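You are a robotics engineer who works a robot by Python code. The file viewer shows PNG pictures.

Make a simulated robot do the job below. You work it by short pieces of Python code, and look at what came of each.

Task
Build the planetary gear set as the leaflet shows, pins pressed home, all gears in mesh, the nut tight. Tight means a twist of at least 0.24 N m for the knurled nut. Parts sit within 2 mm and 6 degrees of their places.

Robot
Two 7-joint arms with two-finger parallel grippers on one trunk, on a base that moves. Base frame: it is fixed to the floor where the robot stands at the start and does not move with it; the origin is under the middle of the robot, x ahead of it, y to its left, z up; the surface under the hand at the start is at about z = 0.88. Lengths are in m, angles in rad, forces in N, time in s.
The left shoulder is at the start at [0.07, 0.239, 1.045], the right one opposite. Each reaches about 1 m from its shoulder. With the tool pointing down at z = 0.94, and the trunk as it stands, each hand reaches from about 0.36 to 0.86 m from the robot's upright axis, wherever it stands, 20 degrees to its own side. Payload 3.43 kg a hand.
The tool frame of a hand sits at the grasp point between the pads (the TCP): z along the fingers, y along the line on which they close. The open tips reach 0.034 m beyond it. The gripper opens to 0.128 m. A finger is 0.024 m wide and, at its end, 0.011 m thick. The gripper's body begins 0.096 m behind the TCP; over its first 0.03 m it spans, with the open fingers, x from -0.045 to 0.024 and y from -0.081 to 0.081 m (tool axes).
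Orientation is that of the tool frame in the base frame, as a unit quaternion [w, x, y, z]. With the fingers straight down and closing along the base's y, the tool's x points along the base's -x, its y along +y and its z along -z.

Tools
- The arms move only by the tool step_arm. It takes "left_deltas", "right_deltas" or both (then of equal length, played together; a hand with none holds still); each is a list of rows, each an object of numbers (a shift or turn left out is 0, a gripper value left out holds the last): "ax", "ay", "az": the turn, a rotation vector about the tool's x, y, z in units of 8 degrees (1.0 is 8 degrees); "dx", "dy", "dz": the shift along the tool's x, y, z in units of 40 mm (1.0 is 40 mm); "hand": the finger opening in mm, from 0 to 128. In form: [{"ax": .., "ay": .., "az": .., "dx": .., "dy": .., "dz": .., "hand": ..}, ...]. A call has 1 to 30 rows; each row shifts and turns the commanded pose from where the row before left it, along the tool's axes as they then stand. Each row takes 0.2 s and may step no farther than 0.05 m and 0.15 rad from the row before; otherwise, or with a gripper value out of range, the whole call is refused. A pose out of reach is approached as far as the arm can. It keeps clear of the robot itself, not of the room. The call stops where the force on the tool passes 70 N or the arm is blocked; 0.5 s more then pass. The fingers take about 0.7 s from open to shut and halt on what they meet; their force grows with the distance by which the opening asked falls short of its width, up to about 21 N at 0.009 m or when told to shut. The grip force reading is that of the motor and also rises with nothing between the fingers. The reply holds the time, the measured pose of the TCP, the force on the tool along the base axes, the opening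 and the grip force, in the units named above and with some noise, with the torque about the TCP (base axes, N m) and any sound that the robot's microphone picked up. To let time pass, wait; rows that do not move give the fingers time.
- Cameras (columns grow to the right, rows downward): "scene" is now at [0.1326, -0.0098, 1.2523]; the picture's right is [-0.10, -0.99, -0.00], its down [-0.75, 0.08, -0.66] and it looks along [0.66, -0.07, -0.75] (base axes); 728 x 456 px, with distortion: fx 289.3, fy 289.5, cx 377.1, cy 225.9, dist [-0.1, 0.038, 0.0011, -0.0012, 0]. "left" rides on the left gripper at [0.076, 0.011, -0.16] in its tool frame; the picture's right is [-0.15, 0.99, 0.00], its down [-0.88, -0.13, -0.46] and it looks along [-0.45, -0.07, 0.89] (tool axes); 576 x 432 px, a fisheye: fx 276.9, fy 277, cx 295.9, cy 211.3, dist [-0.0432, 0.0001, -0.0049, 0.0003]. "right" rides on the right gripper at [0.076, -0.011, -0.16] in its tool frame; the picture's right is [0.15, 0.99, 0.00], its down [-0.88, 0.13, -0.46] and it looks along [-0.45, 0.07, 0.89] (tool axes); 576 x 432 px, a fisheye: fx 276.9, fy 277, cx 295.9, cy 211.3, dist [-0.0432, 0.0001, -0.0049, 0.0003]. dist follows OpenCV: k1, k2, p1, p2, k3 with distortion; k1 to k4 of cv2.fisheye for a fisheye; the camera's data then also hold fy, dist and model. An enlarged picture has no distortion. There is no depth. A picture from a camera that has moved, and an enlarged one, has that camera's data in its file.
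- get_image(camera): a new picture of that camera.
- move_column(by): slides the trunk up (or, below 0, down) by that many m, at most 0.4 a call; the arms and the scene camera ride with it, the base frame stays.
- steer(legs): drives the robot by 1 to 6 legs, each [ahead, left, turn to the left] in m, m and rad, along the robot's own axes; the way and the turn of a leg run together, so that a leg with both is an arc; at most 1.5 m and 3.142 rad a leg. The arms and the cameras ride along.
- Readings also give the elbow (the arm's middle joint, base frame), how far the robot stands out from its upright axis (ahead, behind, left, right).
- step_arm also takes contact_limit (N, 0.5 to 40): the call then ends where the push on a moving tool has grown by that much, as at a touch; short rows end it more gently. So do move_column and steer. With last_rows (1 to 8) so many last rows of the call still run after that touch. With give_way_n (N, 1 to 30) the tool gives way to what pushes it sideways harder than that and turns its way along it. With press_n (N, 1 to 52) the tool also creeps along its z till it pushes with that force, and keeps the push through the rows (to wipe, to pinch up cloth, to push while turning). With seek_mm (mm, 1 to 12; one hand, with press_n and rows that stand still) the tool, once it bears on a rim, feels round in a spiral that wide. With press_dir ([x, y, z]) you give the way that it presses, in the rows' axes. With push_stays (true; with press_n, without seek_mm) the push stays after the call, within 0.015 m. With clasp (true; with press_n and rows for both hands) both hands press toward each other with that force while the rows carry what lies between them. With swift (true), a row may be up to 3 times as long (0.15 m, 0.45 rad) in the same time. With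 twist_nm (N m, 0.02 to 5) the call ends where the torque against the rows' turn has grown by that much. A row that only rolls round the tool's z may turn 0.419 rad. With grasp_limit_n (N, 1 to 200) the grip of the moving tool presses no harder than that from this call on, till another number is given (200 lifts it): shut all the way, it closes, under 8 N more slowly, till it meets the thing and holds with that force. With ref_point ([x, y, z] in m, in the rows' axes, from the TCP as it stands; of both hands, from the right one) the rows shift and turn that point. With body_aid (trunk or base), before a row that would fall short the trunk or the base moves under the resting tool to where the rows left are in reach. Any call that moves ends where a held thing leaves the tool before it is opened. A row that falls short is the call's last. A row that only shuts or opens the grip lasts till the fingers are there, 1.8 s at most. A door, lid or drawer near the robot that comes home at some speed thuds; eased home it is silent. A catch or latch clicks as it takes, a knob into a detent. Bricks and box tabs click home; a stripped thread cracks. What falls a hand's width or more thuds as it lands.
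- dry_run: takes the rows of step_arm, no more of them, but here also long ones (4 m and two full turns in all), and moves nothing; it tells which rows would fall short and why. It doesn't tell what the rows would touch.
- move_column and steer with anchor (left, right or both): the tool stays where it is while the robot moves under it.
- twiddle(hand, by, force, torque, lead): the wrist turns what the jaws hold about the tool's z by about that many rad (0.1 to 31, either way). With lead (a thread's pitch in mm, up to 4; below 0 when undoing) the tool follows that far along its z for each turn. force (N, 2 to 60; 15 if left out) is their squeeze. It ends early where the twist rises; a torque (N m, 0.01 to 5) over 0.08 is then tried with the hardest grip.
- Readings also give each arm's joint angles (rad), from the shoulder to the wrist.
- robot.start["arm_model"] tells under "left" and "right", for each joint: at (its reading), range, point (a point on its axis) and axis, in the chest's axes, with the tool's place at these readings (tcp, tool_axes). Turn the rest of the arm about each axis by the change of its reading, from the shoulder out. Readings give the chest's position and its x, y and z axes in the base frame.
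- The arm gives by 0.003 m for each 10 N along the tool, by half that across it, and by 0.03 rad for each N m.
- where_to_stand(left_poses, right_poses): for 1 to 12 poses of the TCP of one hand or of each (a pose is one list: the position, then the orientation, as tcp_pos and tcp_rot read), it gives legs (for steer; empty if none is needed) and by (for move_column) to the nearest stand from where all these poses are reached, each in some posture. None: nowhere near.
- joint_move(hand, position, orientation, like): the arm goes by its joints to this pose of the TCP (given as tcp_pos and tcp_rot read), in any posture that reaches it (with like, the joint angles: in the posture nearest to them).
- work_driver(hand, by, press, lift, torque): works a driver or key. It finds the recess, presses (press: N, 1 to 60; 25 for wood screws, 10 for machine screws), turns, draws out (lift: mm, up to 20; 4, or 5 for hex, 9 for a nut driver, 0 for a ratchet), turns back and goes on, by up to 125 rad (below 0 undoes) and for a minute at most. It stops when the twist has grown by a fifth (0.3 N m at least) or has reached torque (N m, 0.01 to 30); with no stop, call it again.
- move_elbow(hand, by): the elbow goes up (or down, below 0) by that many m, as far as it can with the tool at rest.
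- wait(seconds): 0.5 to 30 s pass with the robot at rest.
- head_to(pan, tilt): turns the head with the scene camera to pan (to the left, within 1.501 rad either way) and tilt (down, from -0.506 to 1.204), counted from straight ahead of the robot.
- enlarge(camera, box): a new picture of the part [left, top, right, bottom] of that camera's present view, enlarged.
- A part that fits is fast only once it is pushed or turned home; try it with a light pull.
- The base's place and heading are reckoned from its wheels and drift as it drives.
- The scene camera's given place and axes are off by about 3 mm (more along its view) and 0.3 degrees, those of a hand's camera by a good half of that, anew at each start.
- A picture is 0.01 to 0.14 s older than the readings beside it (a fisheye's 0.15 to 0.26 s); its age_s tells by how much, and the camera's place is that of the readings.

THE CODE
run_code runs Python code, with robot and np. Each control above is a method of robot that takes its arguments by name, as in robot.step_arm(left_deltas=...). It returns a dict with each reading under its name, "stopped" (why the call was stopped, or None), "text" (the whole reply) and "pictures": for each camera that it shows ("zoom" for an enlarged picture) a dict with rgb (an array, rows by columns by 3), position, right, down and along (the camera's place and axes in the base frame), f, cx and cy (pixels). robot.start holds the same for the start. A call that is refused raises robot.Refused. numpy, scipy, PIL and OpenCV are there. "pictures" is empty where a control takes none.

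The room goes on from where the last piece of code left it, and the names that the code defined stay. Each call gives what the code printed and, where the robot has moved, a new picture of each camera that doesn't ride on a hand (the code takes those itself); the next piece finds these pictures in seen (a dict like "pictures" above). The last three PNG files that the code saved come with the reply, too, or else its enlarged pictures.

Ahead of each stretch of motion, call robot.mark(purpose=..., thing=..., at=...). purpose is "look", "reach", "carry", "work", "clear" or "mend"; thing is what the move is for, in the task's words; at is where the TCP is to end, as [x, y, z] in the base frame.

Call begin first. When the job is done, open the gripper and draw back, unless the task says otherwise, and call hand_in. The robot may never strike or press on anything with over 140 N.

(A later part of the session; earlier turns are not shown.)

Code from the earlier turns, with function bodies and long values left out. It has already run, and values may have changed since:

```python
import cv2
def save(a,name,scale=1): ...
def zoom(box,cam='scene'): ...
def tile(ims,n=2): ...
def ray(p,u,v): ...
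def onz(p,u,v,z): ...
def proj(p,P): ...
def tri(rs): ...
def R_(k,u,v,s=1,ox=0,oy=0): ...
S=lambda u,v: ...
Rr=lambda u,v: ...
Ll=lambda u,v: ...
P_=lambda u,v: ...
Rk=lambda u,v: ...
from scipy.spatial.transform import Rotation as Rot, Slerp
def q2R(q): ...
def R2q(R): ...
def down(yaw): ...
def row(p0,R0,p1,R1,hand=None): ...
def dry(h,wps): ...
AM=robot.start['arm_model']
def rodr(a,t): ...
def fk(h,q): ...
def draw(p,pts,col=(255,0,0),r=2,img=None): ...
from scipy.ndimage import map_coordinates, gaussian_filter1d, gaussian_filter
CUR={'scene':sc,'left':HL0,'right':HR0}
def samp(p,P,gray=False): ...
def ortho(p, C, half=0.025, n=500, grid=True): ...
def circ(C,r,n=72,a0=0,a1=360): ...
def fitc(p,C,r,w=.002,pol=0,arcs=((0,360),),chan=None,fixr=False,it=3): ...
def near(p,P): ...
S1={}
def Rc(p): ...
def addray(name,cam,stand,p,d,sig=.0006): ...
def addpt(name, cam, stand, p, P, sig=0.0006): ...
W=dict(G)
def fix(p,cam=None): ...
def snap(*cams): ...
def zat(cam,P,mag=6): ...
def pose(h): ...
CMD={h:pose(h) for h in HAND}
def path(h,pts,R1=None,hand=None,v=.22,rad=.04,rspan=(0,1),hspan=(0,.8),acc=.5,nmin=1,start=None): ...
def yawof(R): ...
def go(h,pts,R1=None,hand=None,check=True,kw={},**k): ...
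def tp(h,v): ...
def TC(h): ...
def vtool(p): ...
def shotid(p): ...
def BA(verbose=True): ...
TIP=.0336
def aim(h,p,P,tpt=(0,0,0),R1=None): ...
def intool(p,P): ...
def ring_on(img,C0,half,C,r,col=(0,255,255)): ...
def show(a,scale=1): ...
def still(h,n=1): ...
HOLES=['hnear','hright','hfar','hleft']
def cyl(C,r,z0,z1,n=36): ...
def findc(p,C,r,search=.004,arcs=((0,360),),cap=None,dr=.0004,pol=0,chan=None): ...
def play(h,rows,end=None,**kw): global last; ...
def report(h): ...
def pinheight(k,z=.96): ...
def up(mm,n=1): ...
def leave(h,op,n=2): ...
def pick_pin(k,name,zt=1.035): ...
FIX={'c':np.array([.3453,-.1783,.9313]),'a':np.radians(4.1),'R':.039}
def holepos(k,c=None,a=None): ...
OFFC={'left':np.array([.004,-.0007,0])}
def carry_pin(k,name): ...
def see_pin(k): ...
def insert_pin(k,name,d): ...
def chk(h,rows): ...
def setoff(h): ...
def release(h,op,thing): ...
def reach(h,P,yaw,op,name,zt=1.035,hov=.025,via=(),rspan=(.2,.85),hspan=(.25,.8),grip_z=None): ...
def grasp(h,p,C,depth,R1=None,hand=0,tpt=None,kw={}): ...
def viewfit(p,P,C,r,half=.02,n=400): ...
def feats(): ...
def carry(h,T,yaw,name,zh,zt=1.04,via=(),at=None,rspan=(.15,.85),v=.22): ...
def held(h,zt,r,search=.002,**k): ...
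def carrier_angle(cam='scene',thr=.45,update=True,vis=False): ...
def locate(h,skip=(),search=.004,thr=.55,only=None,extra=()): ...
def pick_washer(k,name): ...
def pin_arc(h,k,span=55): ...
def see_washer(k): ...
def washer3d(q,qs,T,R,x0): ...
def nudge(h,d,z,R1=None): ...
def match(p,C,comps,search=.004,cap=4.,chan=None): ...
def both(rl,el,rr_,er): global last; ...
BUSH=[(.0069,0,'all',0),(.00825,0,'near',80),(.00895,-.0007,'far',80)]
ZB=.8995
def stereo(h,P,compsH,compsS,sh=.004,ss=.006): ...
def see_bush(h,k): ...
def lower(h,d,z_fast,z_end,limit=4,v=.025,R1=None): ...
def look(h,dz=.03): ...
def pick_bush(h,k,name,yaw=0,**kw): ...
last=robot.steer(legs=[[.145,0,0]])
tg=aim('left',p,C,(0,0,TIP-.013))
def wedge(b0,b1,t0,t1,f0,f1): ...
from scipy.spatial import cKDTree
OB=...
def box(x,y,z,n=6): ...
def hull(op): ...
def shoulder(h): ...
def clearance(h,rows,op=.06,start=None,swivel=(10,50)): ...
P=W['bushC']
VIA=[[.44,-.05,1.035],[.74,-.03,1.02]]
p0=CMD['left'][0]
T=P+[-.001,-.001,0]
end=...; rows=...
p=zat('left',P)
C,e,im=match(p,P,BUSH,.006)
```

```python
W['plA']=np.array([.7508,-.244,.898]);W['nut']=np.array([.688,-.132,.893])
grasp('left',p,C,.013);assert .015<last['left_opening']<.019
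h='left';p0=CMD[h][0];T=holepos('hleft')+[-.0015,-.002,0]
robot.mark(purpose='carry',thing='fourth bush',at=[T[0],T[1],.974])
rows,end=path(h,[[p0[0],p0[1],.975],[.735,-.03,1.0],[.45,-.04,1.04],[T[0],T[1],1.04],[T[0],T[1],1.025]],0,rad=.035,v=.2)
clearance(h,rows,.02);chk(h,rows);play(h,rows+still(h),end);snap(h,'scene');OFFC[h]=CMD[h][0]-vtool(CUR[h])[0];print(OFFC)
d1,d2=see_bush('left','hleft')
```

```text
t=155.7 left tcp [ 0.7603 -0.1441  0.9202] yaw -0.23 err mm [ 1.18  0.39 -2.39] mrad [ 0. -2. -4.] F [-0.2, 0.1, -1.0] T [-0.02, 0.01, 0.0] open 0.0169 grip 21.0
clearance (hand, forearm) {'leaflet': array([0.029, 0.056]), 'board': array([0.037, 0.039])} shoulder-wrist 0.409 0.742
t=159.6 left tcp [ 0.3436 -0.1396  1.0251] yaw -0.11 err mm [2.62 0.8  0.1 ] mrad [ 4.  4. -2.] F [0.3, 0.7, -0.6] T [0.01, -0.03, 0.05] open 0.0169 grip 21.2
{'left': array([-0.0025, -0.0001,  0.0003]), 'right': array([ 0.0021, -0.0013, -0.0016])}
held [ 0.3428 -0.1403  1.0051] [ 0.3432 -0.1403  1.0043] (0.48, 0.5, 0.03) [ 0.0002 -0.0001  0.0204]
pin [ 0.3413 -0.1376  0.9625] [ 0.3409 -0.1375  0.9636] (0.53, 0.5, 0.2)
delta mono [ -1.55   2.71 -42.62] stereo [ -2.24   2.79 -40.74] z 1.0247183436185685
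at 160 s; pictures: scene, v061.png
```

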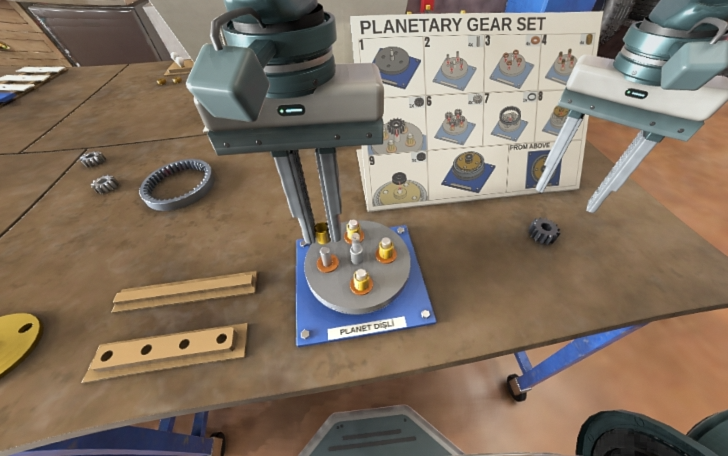

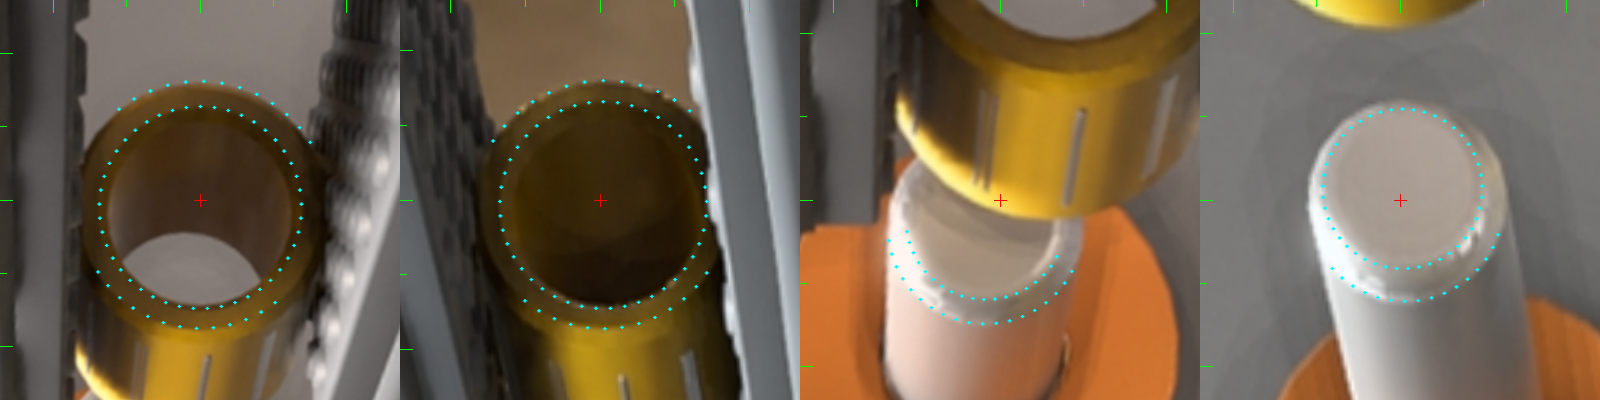

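```python
z=lower('left',[-.0018,.0027],1.005,.973,limit=5);look('left')
GEAR={'sun':dict(N=14,bore=.0091,root=.0177,tip=.0225),'pl':dict(N=12,bore=.0098,root=.0146,tip=.0195)}
def phase(p,C,N,rs,rface,arcs=None,tol=14.):
    t=np.radians(np.arange(0,360,.5));U=np.stack([np.cos(t),np.sin(t),0*t],1);C=np.array(C)
    face=samp(p,C+U[:,None,:]*np.array(rface)[None,:,None]).mean(1);face=gaussian_filter1d(face,4,axis=0,mode='wrap')
    v=samp(p,C+U[:,None,:]*np.array(rs)[None,:,None]);d=np.linalg.norm(v-face[:,None,:],axis=2)
    s=np.exp(-(d/(tol*max(.4,face.mean()/170)))**2).mean(1);w=np.ones(len(t))
    if arcs is not None:
        w*=0
        for a,b in arcs: w[((np.degrees(t)-a)%360)<=(b-a)]=1
    s=s-(s*w).sum()/w.sum();z=(w*s*np.exp(1j*N*t)).sum()/w.sum()
    return np.degrees(np.angle(z))/N%(360/N),abs(z)
def gear(p,P,kind,search=.005,arcs=None,C=None,barcs=((0,360),)):
    g=GEAR[kind];e=0
    if C is None: C,r,e=findc(p,P,g['bore'],search,dr=.00015,cap=2,arcs=barcs)
    ph,q=phase(p,C,g['N'],np.linspace(g['root']+.0008,g['root']+.0028,6),np.linspace(g['root']-.002,g['root']-.001,3),arcs)
    half=g['tip']+.007;im=ortho(p,C,half,500);ring_on(im,C,half,C,g['bore']);k=499/2/half
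    for i in range(g['N']):
        a=np.radians(ph+360/g['N']*i);f=lambda r:(int(16*(249.5-r*np.sin(a)*k)),int(16*(249.5-r*np.cos(a)*k)))
        cv2.line(im,f(g['root']-.002),f(g['tip']),(255,0,0),1,cv2.LINE_AA,4)
    return C,ph,(round(e,2),round(q,2)),im
snap('right');ims=[];PH={}
for k,kind,p in (('sun','sun',zat('right',W['sun'])),('plA','pl',S1['plA','left',6]),('plB','pl',S1['plB','left',5]),('plC','pl',S1['plC','left',5]),('plD','pl',S1['plD','left',5])):
    C,ph,e,im=gear(p,W[k],kind);PH[k]=ph;print(k,C,ph,e);ims.append(im)
show(tile(ims,3))
```

```text
t=161.6 left tcp [ 0.3405 -0.1368  1.0012] yaw -0.11 err mm [ 1.32  0.9  27.92] mrad [ 4.  4. -2.] F [0.0, 0.4, 0.1] T [-0.01, 0.02, 0.02] open 0.0165 grip 20.8
   > stopped in row 8 (left hand): the force on the tool changed by as much as was asked; the commanded pose now lies on the row's line, as far along as the tool got
z 1.0006
sun [ 0.3965 -0.4881  0.8995] 23.529386809595795 (0.78, np.float64(0.16))
plA [ 0.7511 -0.244   0.898 ] 7.073785223697942 (0.83, np.float64(0.18))
plB [0.7124 0.0017 0.8982] 20.85428630479788 (0.78, np.float64(0.15))
plC [0.6082 0.326  0.8986] 22.438477428457436 (0.83, np.float64(0.17))
plD [0.7045 0.403  0.8982] 4.326548042242896 (0.75, np.float64(0.18))
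at 162 s; pictures: scene, v062.png, v063.png
```

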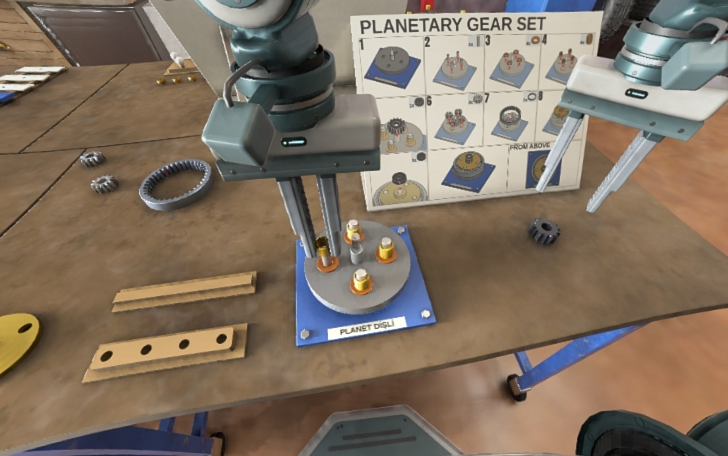

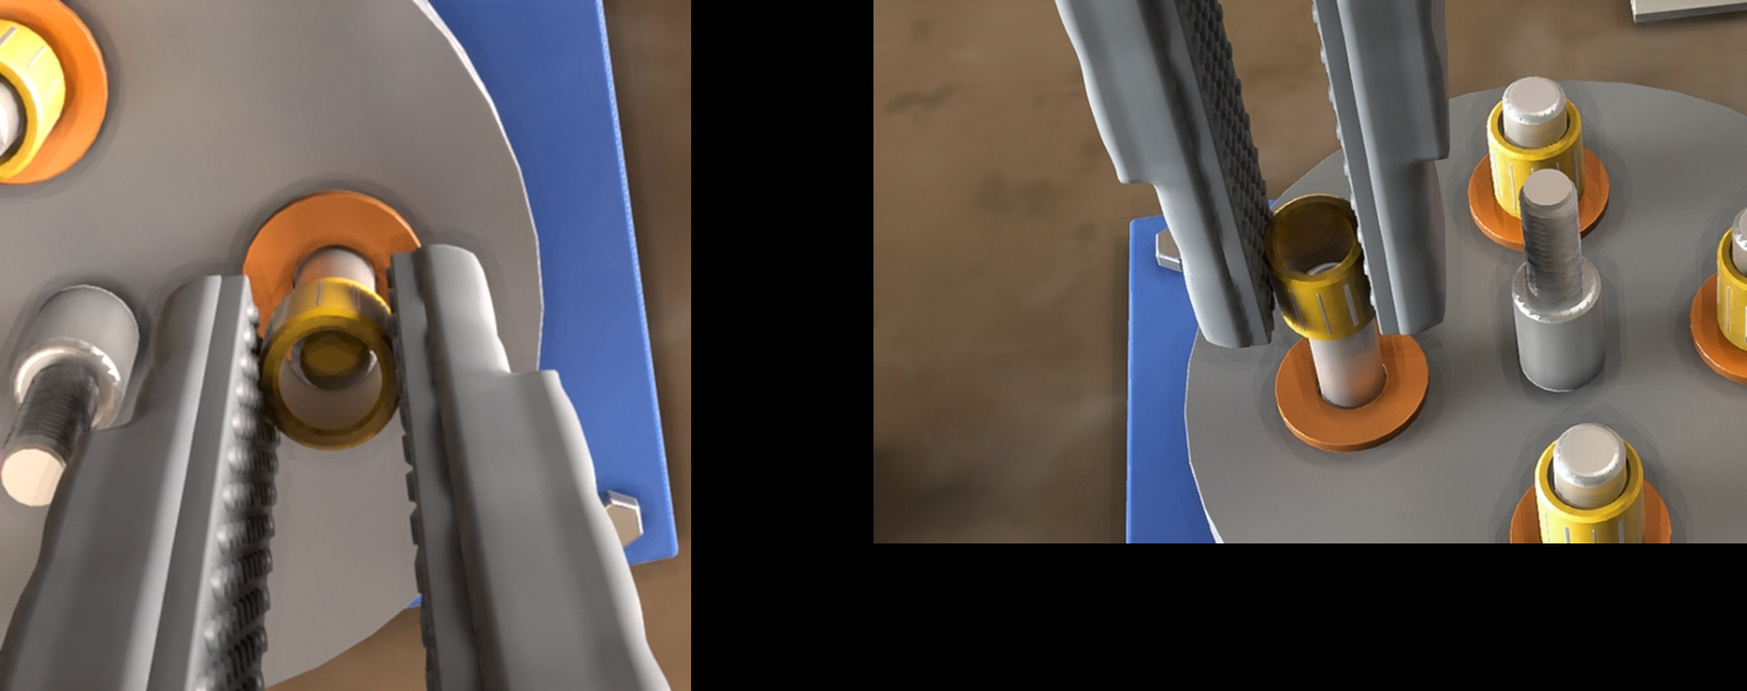

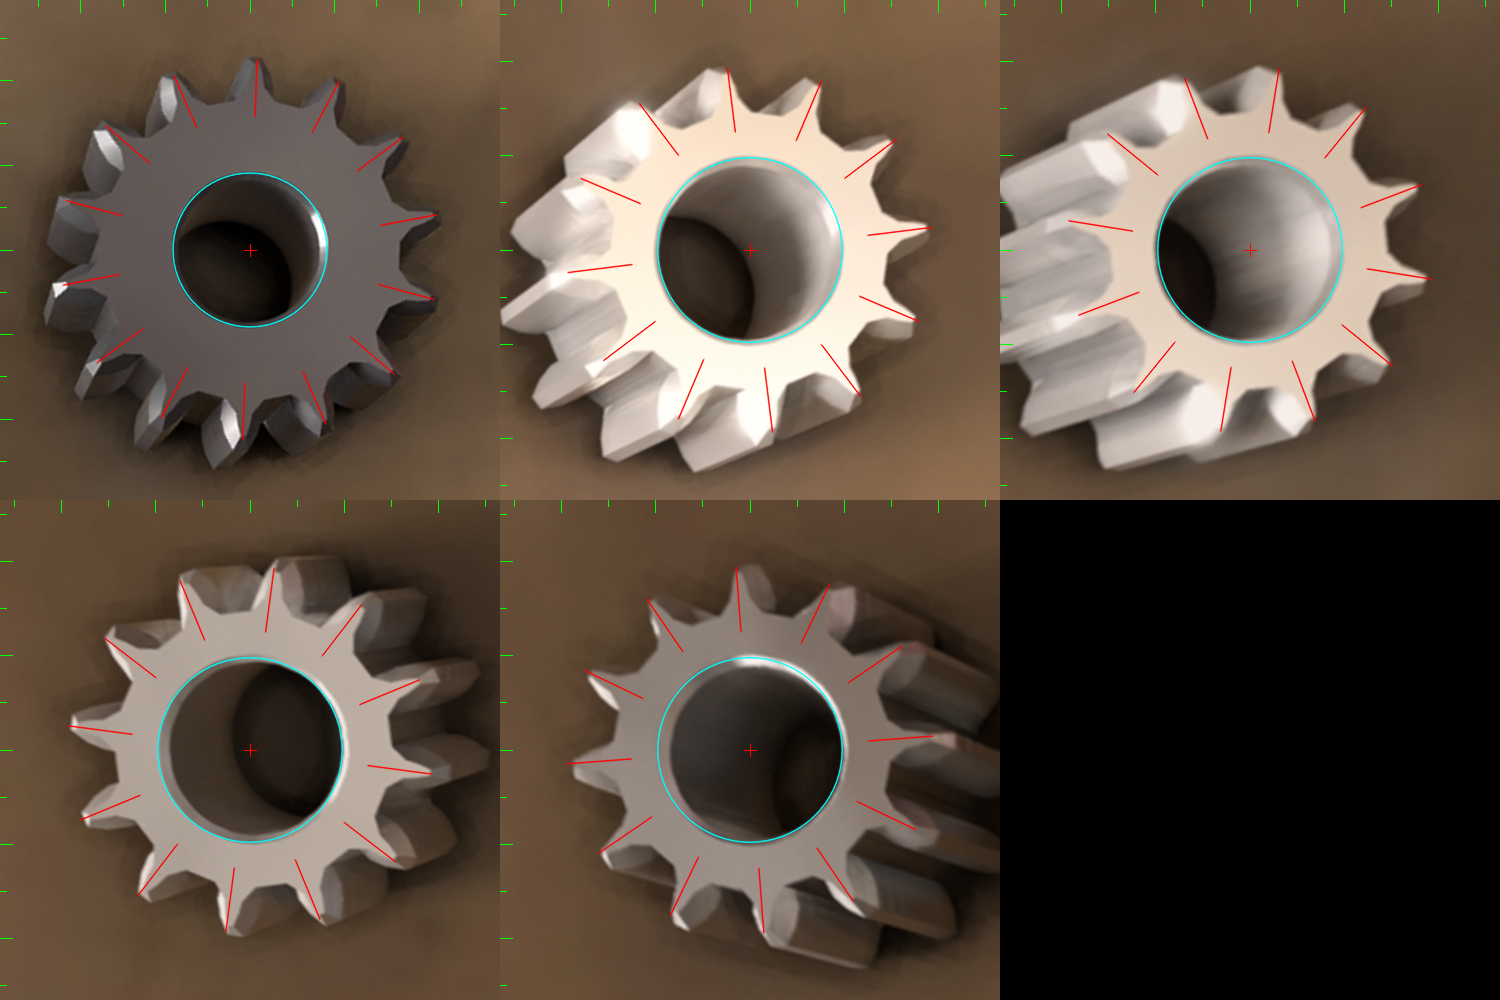

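```python
h='left';T,R=vtool(CUR[h]);Pt=T+R.apply([0,0,.028]);q=zat(h,Pt);qs=zat('scene',Pt)
def bushpts(T,R,x):
    Rw=R*Rot.from_euler('y',x[3]);t=np.radians(np.arange(0,360,12.));o=T+R.apply(x[:3])
    c=lambda r,dz,t:o+Rw.apply(np.stack([r*np.cos(t),r*np.sin(t),dz+0*t],1))
    return np.vstack([c(.0069,0,t),c(.0089,.0007,t),c(.0089,.0193,np.radians(np.arange(-80,81,10.)))])
pp=bushpts(T,R,[.0015,0,.0205,np.radians(-9)])
show(tile([q['rgb'][130:430,130:430],qs['rgb'][90:390,214:514]]),3)
show(tile([draw(q,pp,r=.8)[130:430,130:430],draw(qs,pp,r=.7)[90:390,214:514]]),3)
for k,P,r in feats():
    if k in('post','hnear'):
        s=zat(h,P);c,rr,e=findc(s,P,r,.004,dr=0);print(k,np.round((c-P)[:2]*1000,2),round(e,2))
Pw=holepos('hleft')+[0,0,.0028];cw,ew,im3=match(q,Pw,[(.014,0,'near',60)],.004,chan=[1,0,-1]);print('washer',intool(q,cw)*1000,round(ew,2))
```

```text
hnear [ 0.24 -0.48] 0.71
post [1.6  0.12] 0.72
washer [-2.5644  0.47   66.5257] 0.77
at 162 s; pictures: v064.png, v065.png
```

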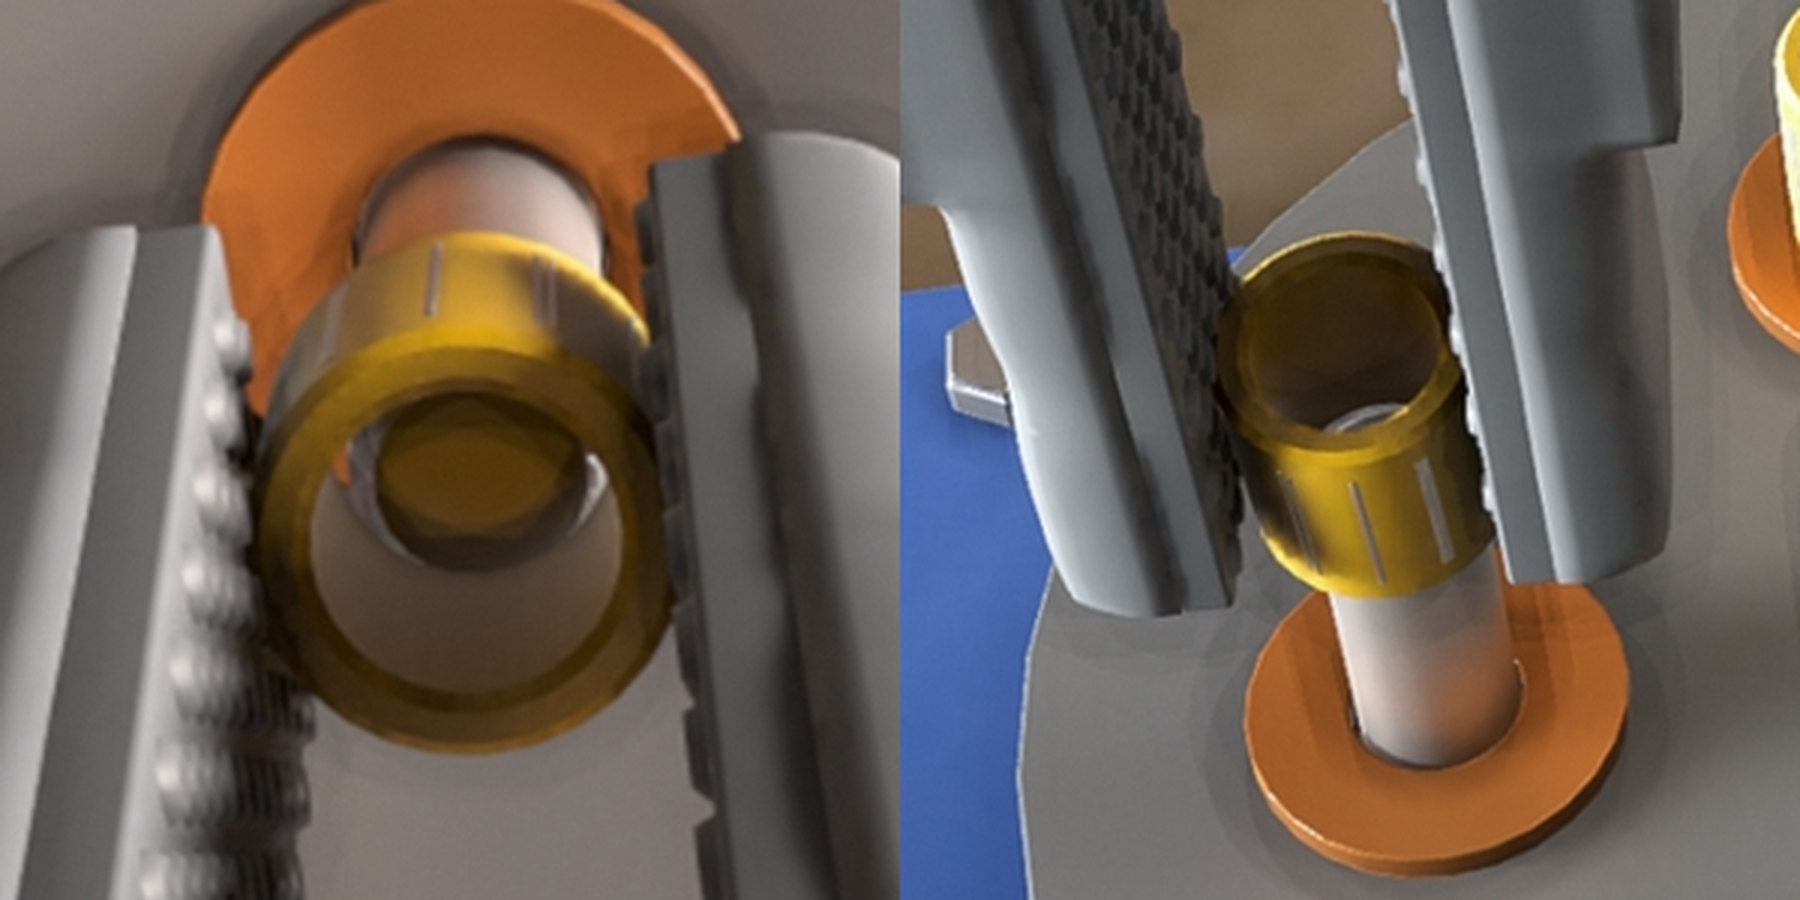

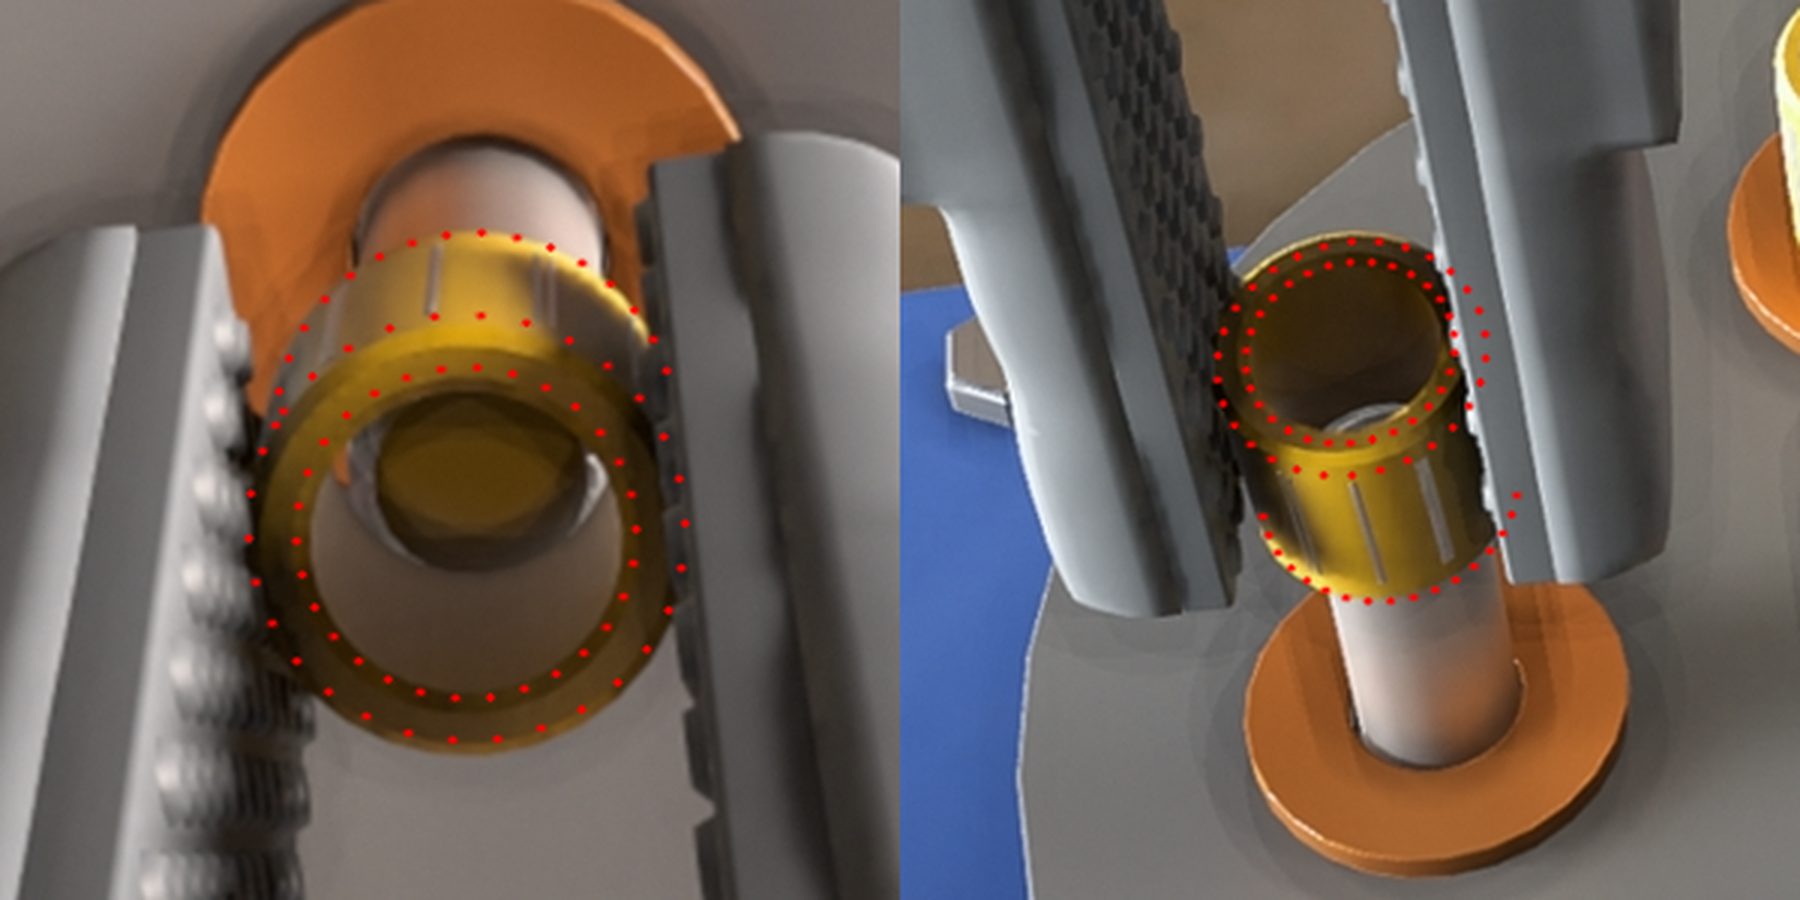

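```python
robot.mark(purpose='mend',thing='fourth bush',at=[.3425,-.138,.974])
c0=CMD['left'][0];d=np.array([.0024,.0004,0])
r1,e1=path('left',[c0+d+[0,0,-.0008]],v=.008);r2,e2=path('left',[c0+d+[0,0,-.006]],v=.008,start=e1);r3,e3=path('left',[c0+d+[0,0,-.0275]],v=.022,acc=5,start=e2)
play('left',[dict(hand=0)]+r1+r2+r3,e3,contact_limit=5,grasp_limit_n=8);snap('left','scene');z=vtool(CUR['left'])[0][2];print(z)
if last['stopped']: CMD['left']=(np.array([*CMD['left'][0][:2],z]),CMD['left'][1])
look('left')
```

```text
t=164.4 left tcp [ 0.343  -0.1371  0.975 ] yaw -0.11 err mm [1.42 0.2  1.87] mrad [ 2.  4. -2.] F [1.0, -0.3, 0.8] T [-0.06, 0.0, -0.02] open 0.0167 grip 8.5
0.9754318543391737
at 164 s; pictures: scene, v066.png
```

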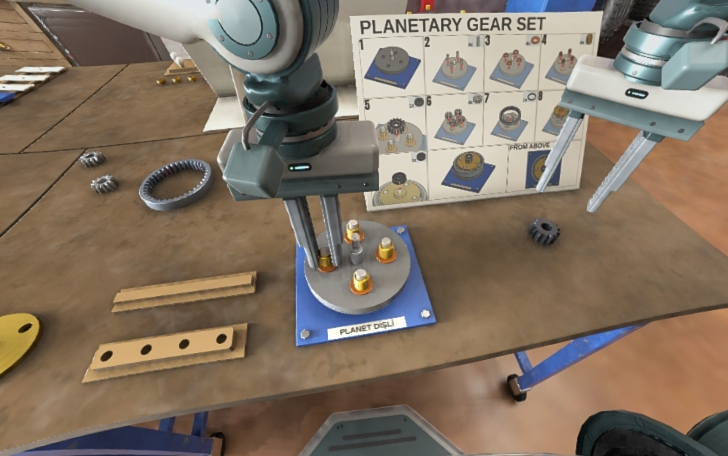

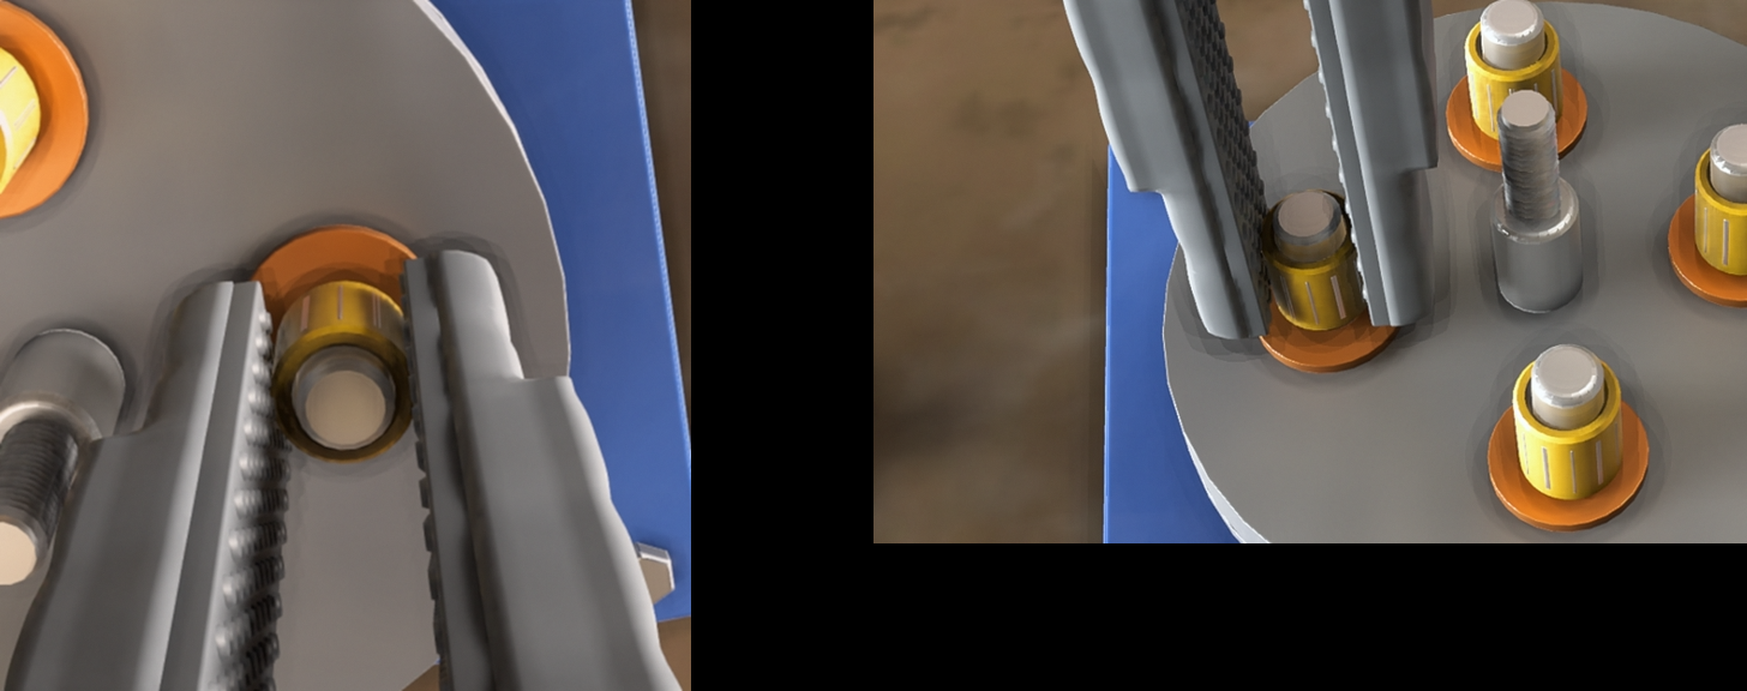

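```python
def lean(yaw,tilt): return down(yaw)*Rot.from_euler('y',tilt,degrees=True)
print(lean(90,20).apply([0,0,-1]))
p0=CMD['left'][0];P=W['plA']
for yaw in (82.1,112.1):
    for tilt in (15,20,25):
        R1=lean(yaw,tilt);G0=np.array([P[0],P[1],.8985-.012])-R1.apply([0,0,TIP])
        rows,end=path('left',[[p0[0],p0[1],1.035],[.45,-.03,1.03],[.72,-.02,.99],G0+[0,0,.055],G0+[0,0,.038]],R1,rspan=(.12,.65),rad=.035,v=.2)
        r2,e2=path('left',[G0],start=end)
        print(yaw,tilt,len(rows),end=' ');clearance('left',rows+r2,.056,swivel=(0,40));print('    ',robot.dry_run(left_deltas=(rows+r2)[:30])['text'])
```

```text
[0.     0.342  0.9397]
82.1 15 26 clearance (hand, forearm) {'leaflet': array([0.032, 0.031]), 'board': array([0.005, 0.037])} shoulder-wrist 0.388 0.755
     every row is in reach
82.1 20 26 clearance (hand, forearm) {'leaflet': array([0.034, 0.051]), 'board': array([0.003, 0.033])} shoulder-wrist 0.388 0.75
     every row is in reach
82.1 25 27 clearance (hand, forearm) {'leaflet': array([0.034, 0.069]), 'board': array([0.002, 0.029])} shoulder-wrist 0.388 0.745
     every row is in reach
112.1 15 34 clearance (hand, forearm) {'leaflet': array([0.015, 0.02 ]), 'board': array([0.027, 0.074])} shoulder-wrist 0.387 0.723
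     every row is in reach
112.1 20 35 clearance (hand, forearm) {'leaflet': array([0.013, 0.032]), 'board': array([0.032, 0.08 ])} shoulder-wrist 0.387 0.707
     every row is in reach
112.1 25 35 clearance (hand, forearm) {'leaflet': array([0.012, 0.043]), 'board': array([0.035, 0.088])} shoulder-wrist 0.387 0.691
     every row is in reach
at 164 s; pictures: scene
```

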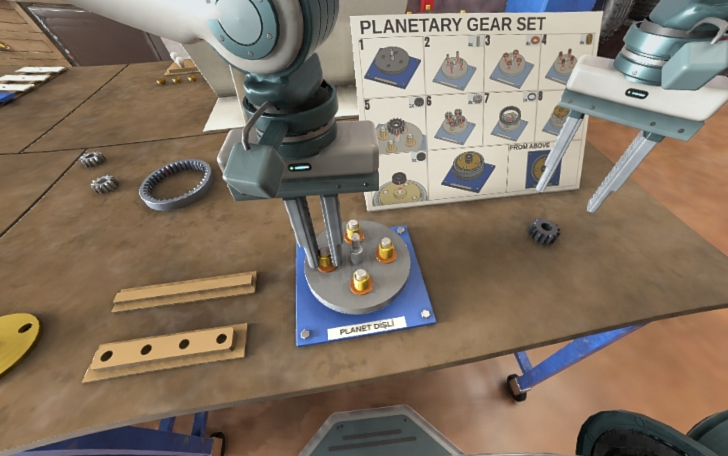

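```python
snap('scene','right');T,R=vtool(CUR['left'])
def edges(x,y,z):
    o=[]
    for s in np.linspace(0,1,25):
        for a in (0,1):
            for b in (0,1):
                o+=[[x[0]+s*(x[1]-x[0]),y[a],z[b]],[x[a],y[0]+s*(y[1]-y[0]),z[b]],[x[a],y[b],z[0]+s*(z[1]-z[0])]]
    return np.array(o)
zs=fix(zoom([150,0,460,230]),'scene')
a=draw(zs,T+R.apply(edges((-.03,.024),(-.081,.081),(-.14,-.096))),r=.8)
t=np.radians(np.arange(0,360,6))
for z_ in (-.16,-.19): a=draw(zs,T+R.apply(np.stack([.04*np.cos(t),.04*np.sin(t),z_+0*t],1)),(0,255,0),.8,a)
show(a,2)
zr=fix(zoom([400,60,576,400],'right'),'right');a=draw(zr,T+R.apply(edges((-.03,.024),(-.081,.081),(-.14,-.096))),r=.8);show(a,2)
```

```text
at 164 s; pictures: v067.png, v068.png
```

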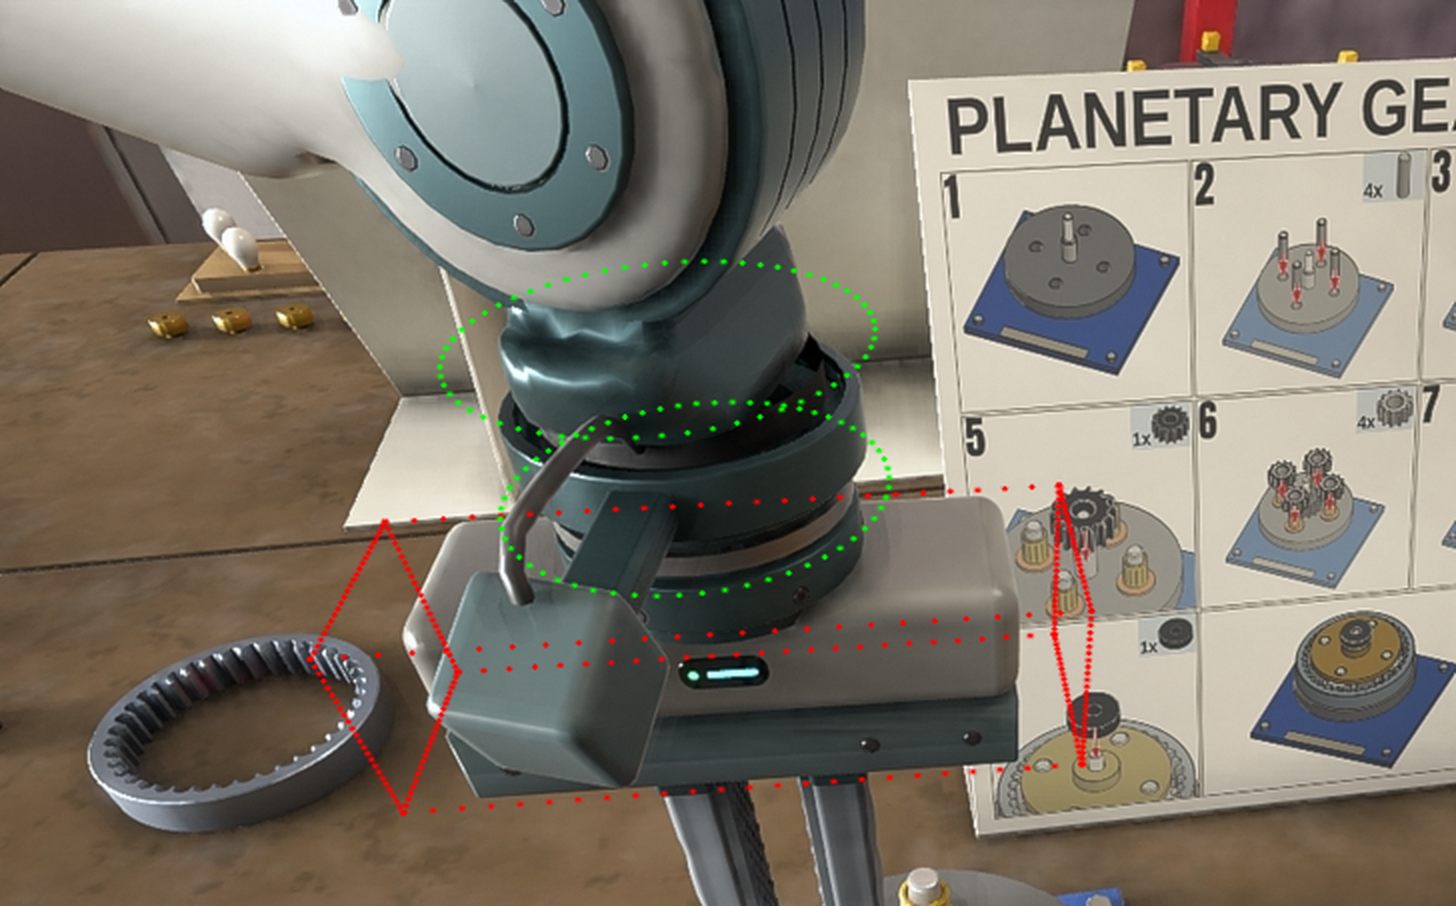

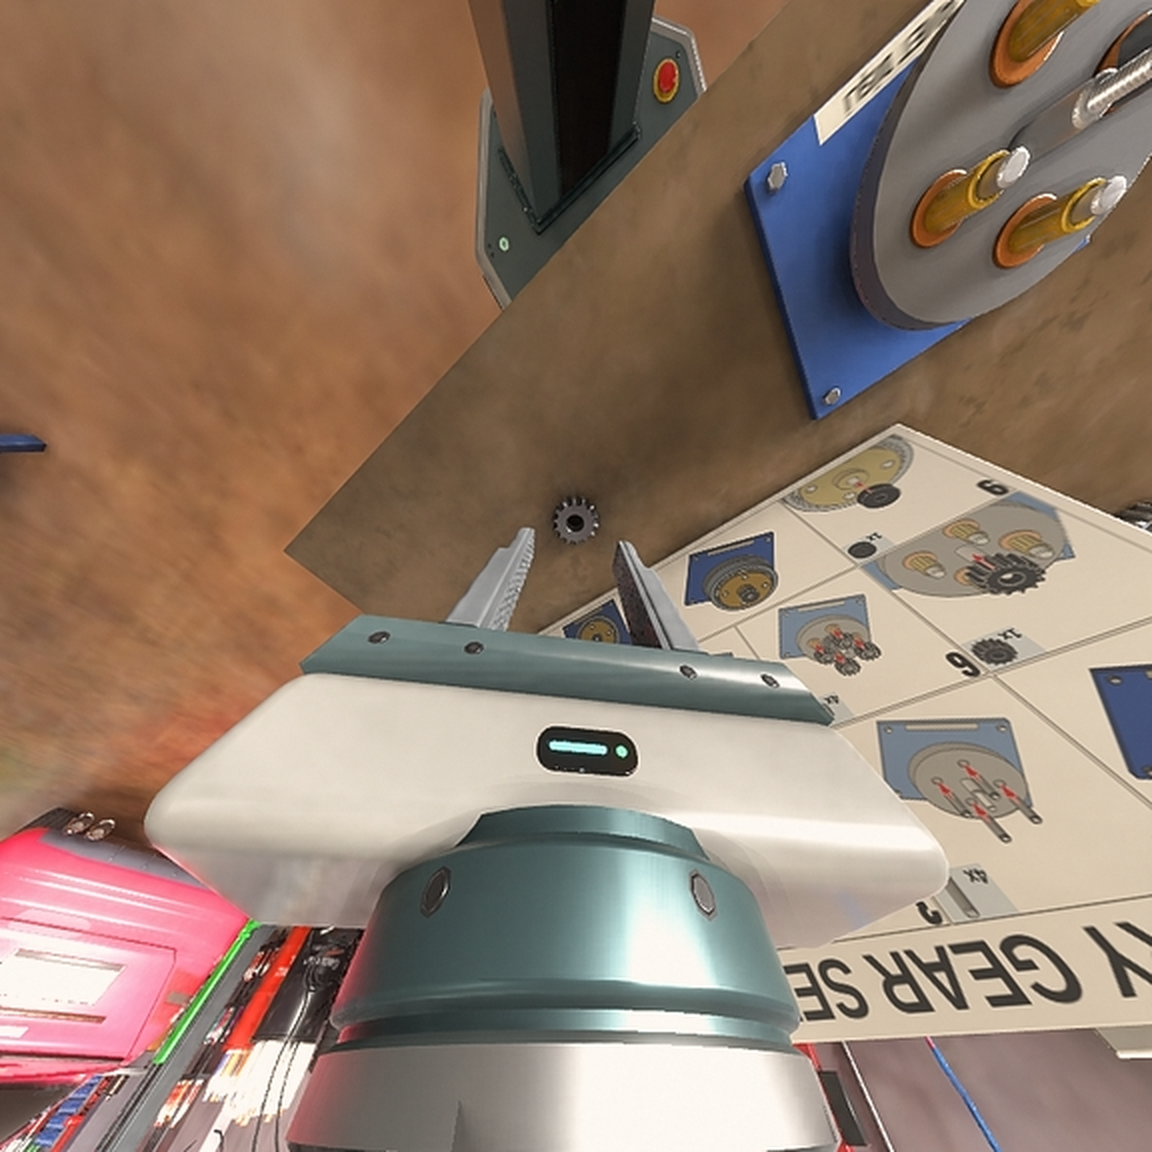

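```python
def hull(op):
    t=np.radians(np.arange(0,360,20));w=max(.066,op/2+.018)
    sph=np.array([[np.cos(a)*np.cos(b),np.sin(a)*np.cos(b),np.sin(b)] for a in t for b in np.radians(np.arange(-60,61,30))])*.056+[0,0,-.236]
    return np.vstack([box((-.012,.012),(-op/2-.017,op/2+.017),(-.096,.034),4),box((-.045,.025),(-w,w),(-.142,-.096)),box((.06,.11),(-.012,.036),(-.2,-.148),4),sph]+[np.stack([.038*np.cos(t),.038*np.sin(t),z+0*t],1) for z in np.linspace(-.2,-.14,4)])
for yaw in (82.1,112.1):
    for tilt in (20,25,30):
        R1=lean(yaw,tilt);G0=np.array([P[0],P[1],.8985-.0115])-R1.apply([0,0,TIP])
        rows,end=path('left',[[p0[0],p0[1],1.035],[.45,-.03,1.03],[.725,-.03,.985],G0+[0,.01,.05],G0+[0,0,.032]],R1,rspan=(.1,.7),rad=.035,v=.2)
        r2,e2=path('left',[G0],start=end)
        print(yaw,tilt,len(rows),end=' ');clearance('left',rows+r2,.056,swivel=(0,40))
for yaw,tilt in ((86.65,25),(101.65,25)):
    R1=lean(yaw,tilt);G0=np.array([.3425,-.138,.941])-R1.apply([0,0,TIP])
    print(robot.dry_run(left_deltas=[row(p0,CMD['left'][1],G0+[0,0,.07],R1),row(G0+[0,0,.07],R1,G0,R1)])['text'])
```

```text
82.1 20 24 clearance (hand, forearm) {'leaflet': array([0.034, 0.05 ]), 'board': array([0.023, 0.033])} shoulder-wrist 0.388 0.747
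82.1 25 24 clearance (hand, forearm) {'leaflet': array([0.034, 0.069]), 'board': array([0.019, 0.029])} shoulder-wrist 0.388 0.743
82.1 30 24 clearance (hand, forearm) {'leaflet': array([0.035, 0.087]), 'board': array([0.016, 0.024])} shoulder-wrist 0.388 0.738
112.1 20 31 clearance (hand, forearm) {'leaflet': array([0.032, 0.032]), 'board': array([0.039, 0.08 ])} shoulder-wrist 0.387 0.705
112.1 25 31 clearance (hand, forearm) {'leaflet': array([0.032, 0.043]), 'board': array([0.04 , 0.087])} shoulder-wrist 0.387 0.69
112.1 30 31 clearance (hand, forearm) {'leaflet': array([0.033, 0.052]), 'board': array([0.04 , 0.094])} shoulder-wrist 0.387 0.675
every row is in reach
left hand would fall short: row 2 (row 2: joint 4 at its end (1 is at the shoulder); short by 0.007 m and 0.0 rad; the last pose is in reach with the trunk moved by -0.05 m; with body_aid the robot looks for a place from which the rows are in reach)
at 164 s; pictures: scene
```

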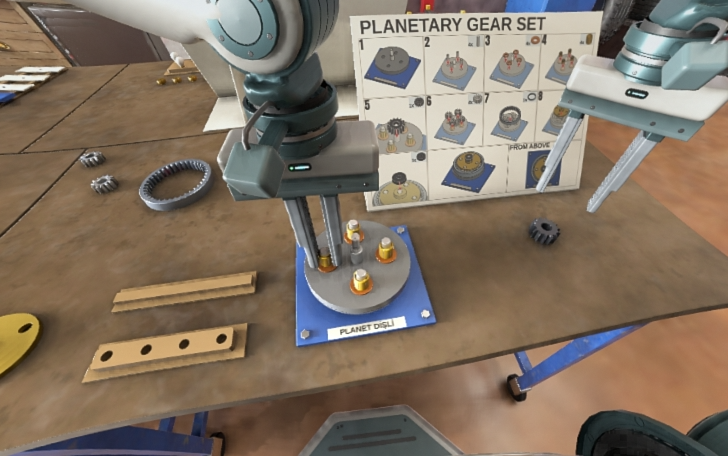

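```python
robot.mark(purpose='clear',thing='fourth bush',at=[.3425,-.138,1.03]);play('left',leave('left',26),grasp_limit_n=200)
RA=lean(112.1,22);P=W['plA'];GA=np.array([P[0],P[1],.8985-.0115])-RA.apply([0,0,TIP]);p0=CMD['left'][0]
rl,el=path('left',[[p0[0],p0[1],1.035],[.45,-.02,1.03],[.70,-.02,.99]],RA,hand=56,rspan=(.1,1),hspan=(.2,.8),rad=.035,v=.2)
clearance('left',rl,.056,swivel=(0,40));print(len(rl))
snap('right');p=zat('right',W['sun']);C,ph,e,im=gear(p,W['sun'],'sun');yw=ph+360/28-90;yw+=360/14*round((-28-yw)/(360/14));print(C,ph,yw)
tg=aim('right',p,C,(0,0,TIP-.014),yw)
rr_,er=path('right',[tg+[0,0,.03],tg],yw,v=.08,rspan=(0,.6),rad=.02)
robot.mark(purpose='reach',thing='sun gear',at=list(tg))
both(rl,el,still('right',max(0,len(rl)-len(rr_)-2))+rr_,er)
play('right',[dict(hand=0)]);snap('right','left','scene');setoff('right')
T,R=vtool(CUR['right']);Pt=T+R.apply([0,0,TIP-.014]);q=zat('right',Pt);C,ph,e,im=gear(q,Pt,'sun');print(intool(q,C),ph,e,last['left_joint angles'],last['left_elbow'])
show(tile([im,zat('scene',FIX['c']+[0,0,.02],4.5)]),1.25)
```

```text
t=165.0 left tcp [ 0.3419 -0.1354  0.9741] yaw -0.11 err mm [0.32 1.9  0.97] mrad [ 4.  4. -2.] F [-0.1, -0.9, 0.4] T [-0.02, 0.01, -0.02] open 0.026 grip 0.0
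clearance (hand, forearm) {'leaflet': array([0.111, 0.208]), 'board': array([0.083, 0.125])} shoulder-wrist 0.388 0.628
21
[ 0.3965 -0.488   0.8995] 23.581068643538615 -27.84750278503281
t=169.8 left tcp [ 0.7007 -0.0194  0.9892] yaw 112.06 err mm [ 0.7  0.6 -0.8] mrad [ 0.3  5.  -2.5] F [-0.1, -0.6, -0.5] T [-0.03, -0.02, 0.02] open 0.0558 grip 0.1
t=169.8 right tcp [ 0.3984 -0.4865  0.9185] yaw -27.77 err mm [ 0.91  0.23 -1.42] mrad [1.  3.9 1.4] F [-1.0, -0.1, 0.0] T [0.01, 0.01, 0.01] open 0.0619 grip 0.1
t=170.8 right tcp [ 0.3984 -0.4865  0.9185] yaw -27.54 err mm [ 0.91  0.23 -1.42] mrad [2.4 1.5 5.3] F [0.7, 1.1, 0.4] T [-0.02, -0.01, -0.01] open 0.0458 grip 21.7
[-0.0007 -0.0001  0.0196] 23.6896659056927 (0.73, np.float64(0.13)) [2.065, 0.571, -1.97, 1.429, -0.979, 1.175, -0.464] [0.4027, 0.2751, 1.2125]
at 171 s; pictures: scene, v069.png
```

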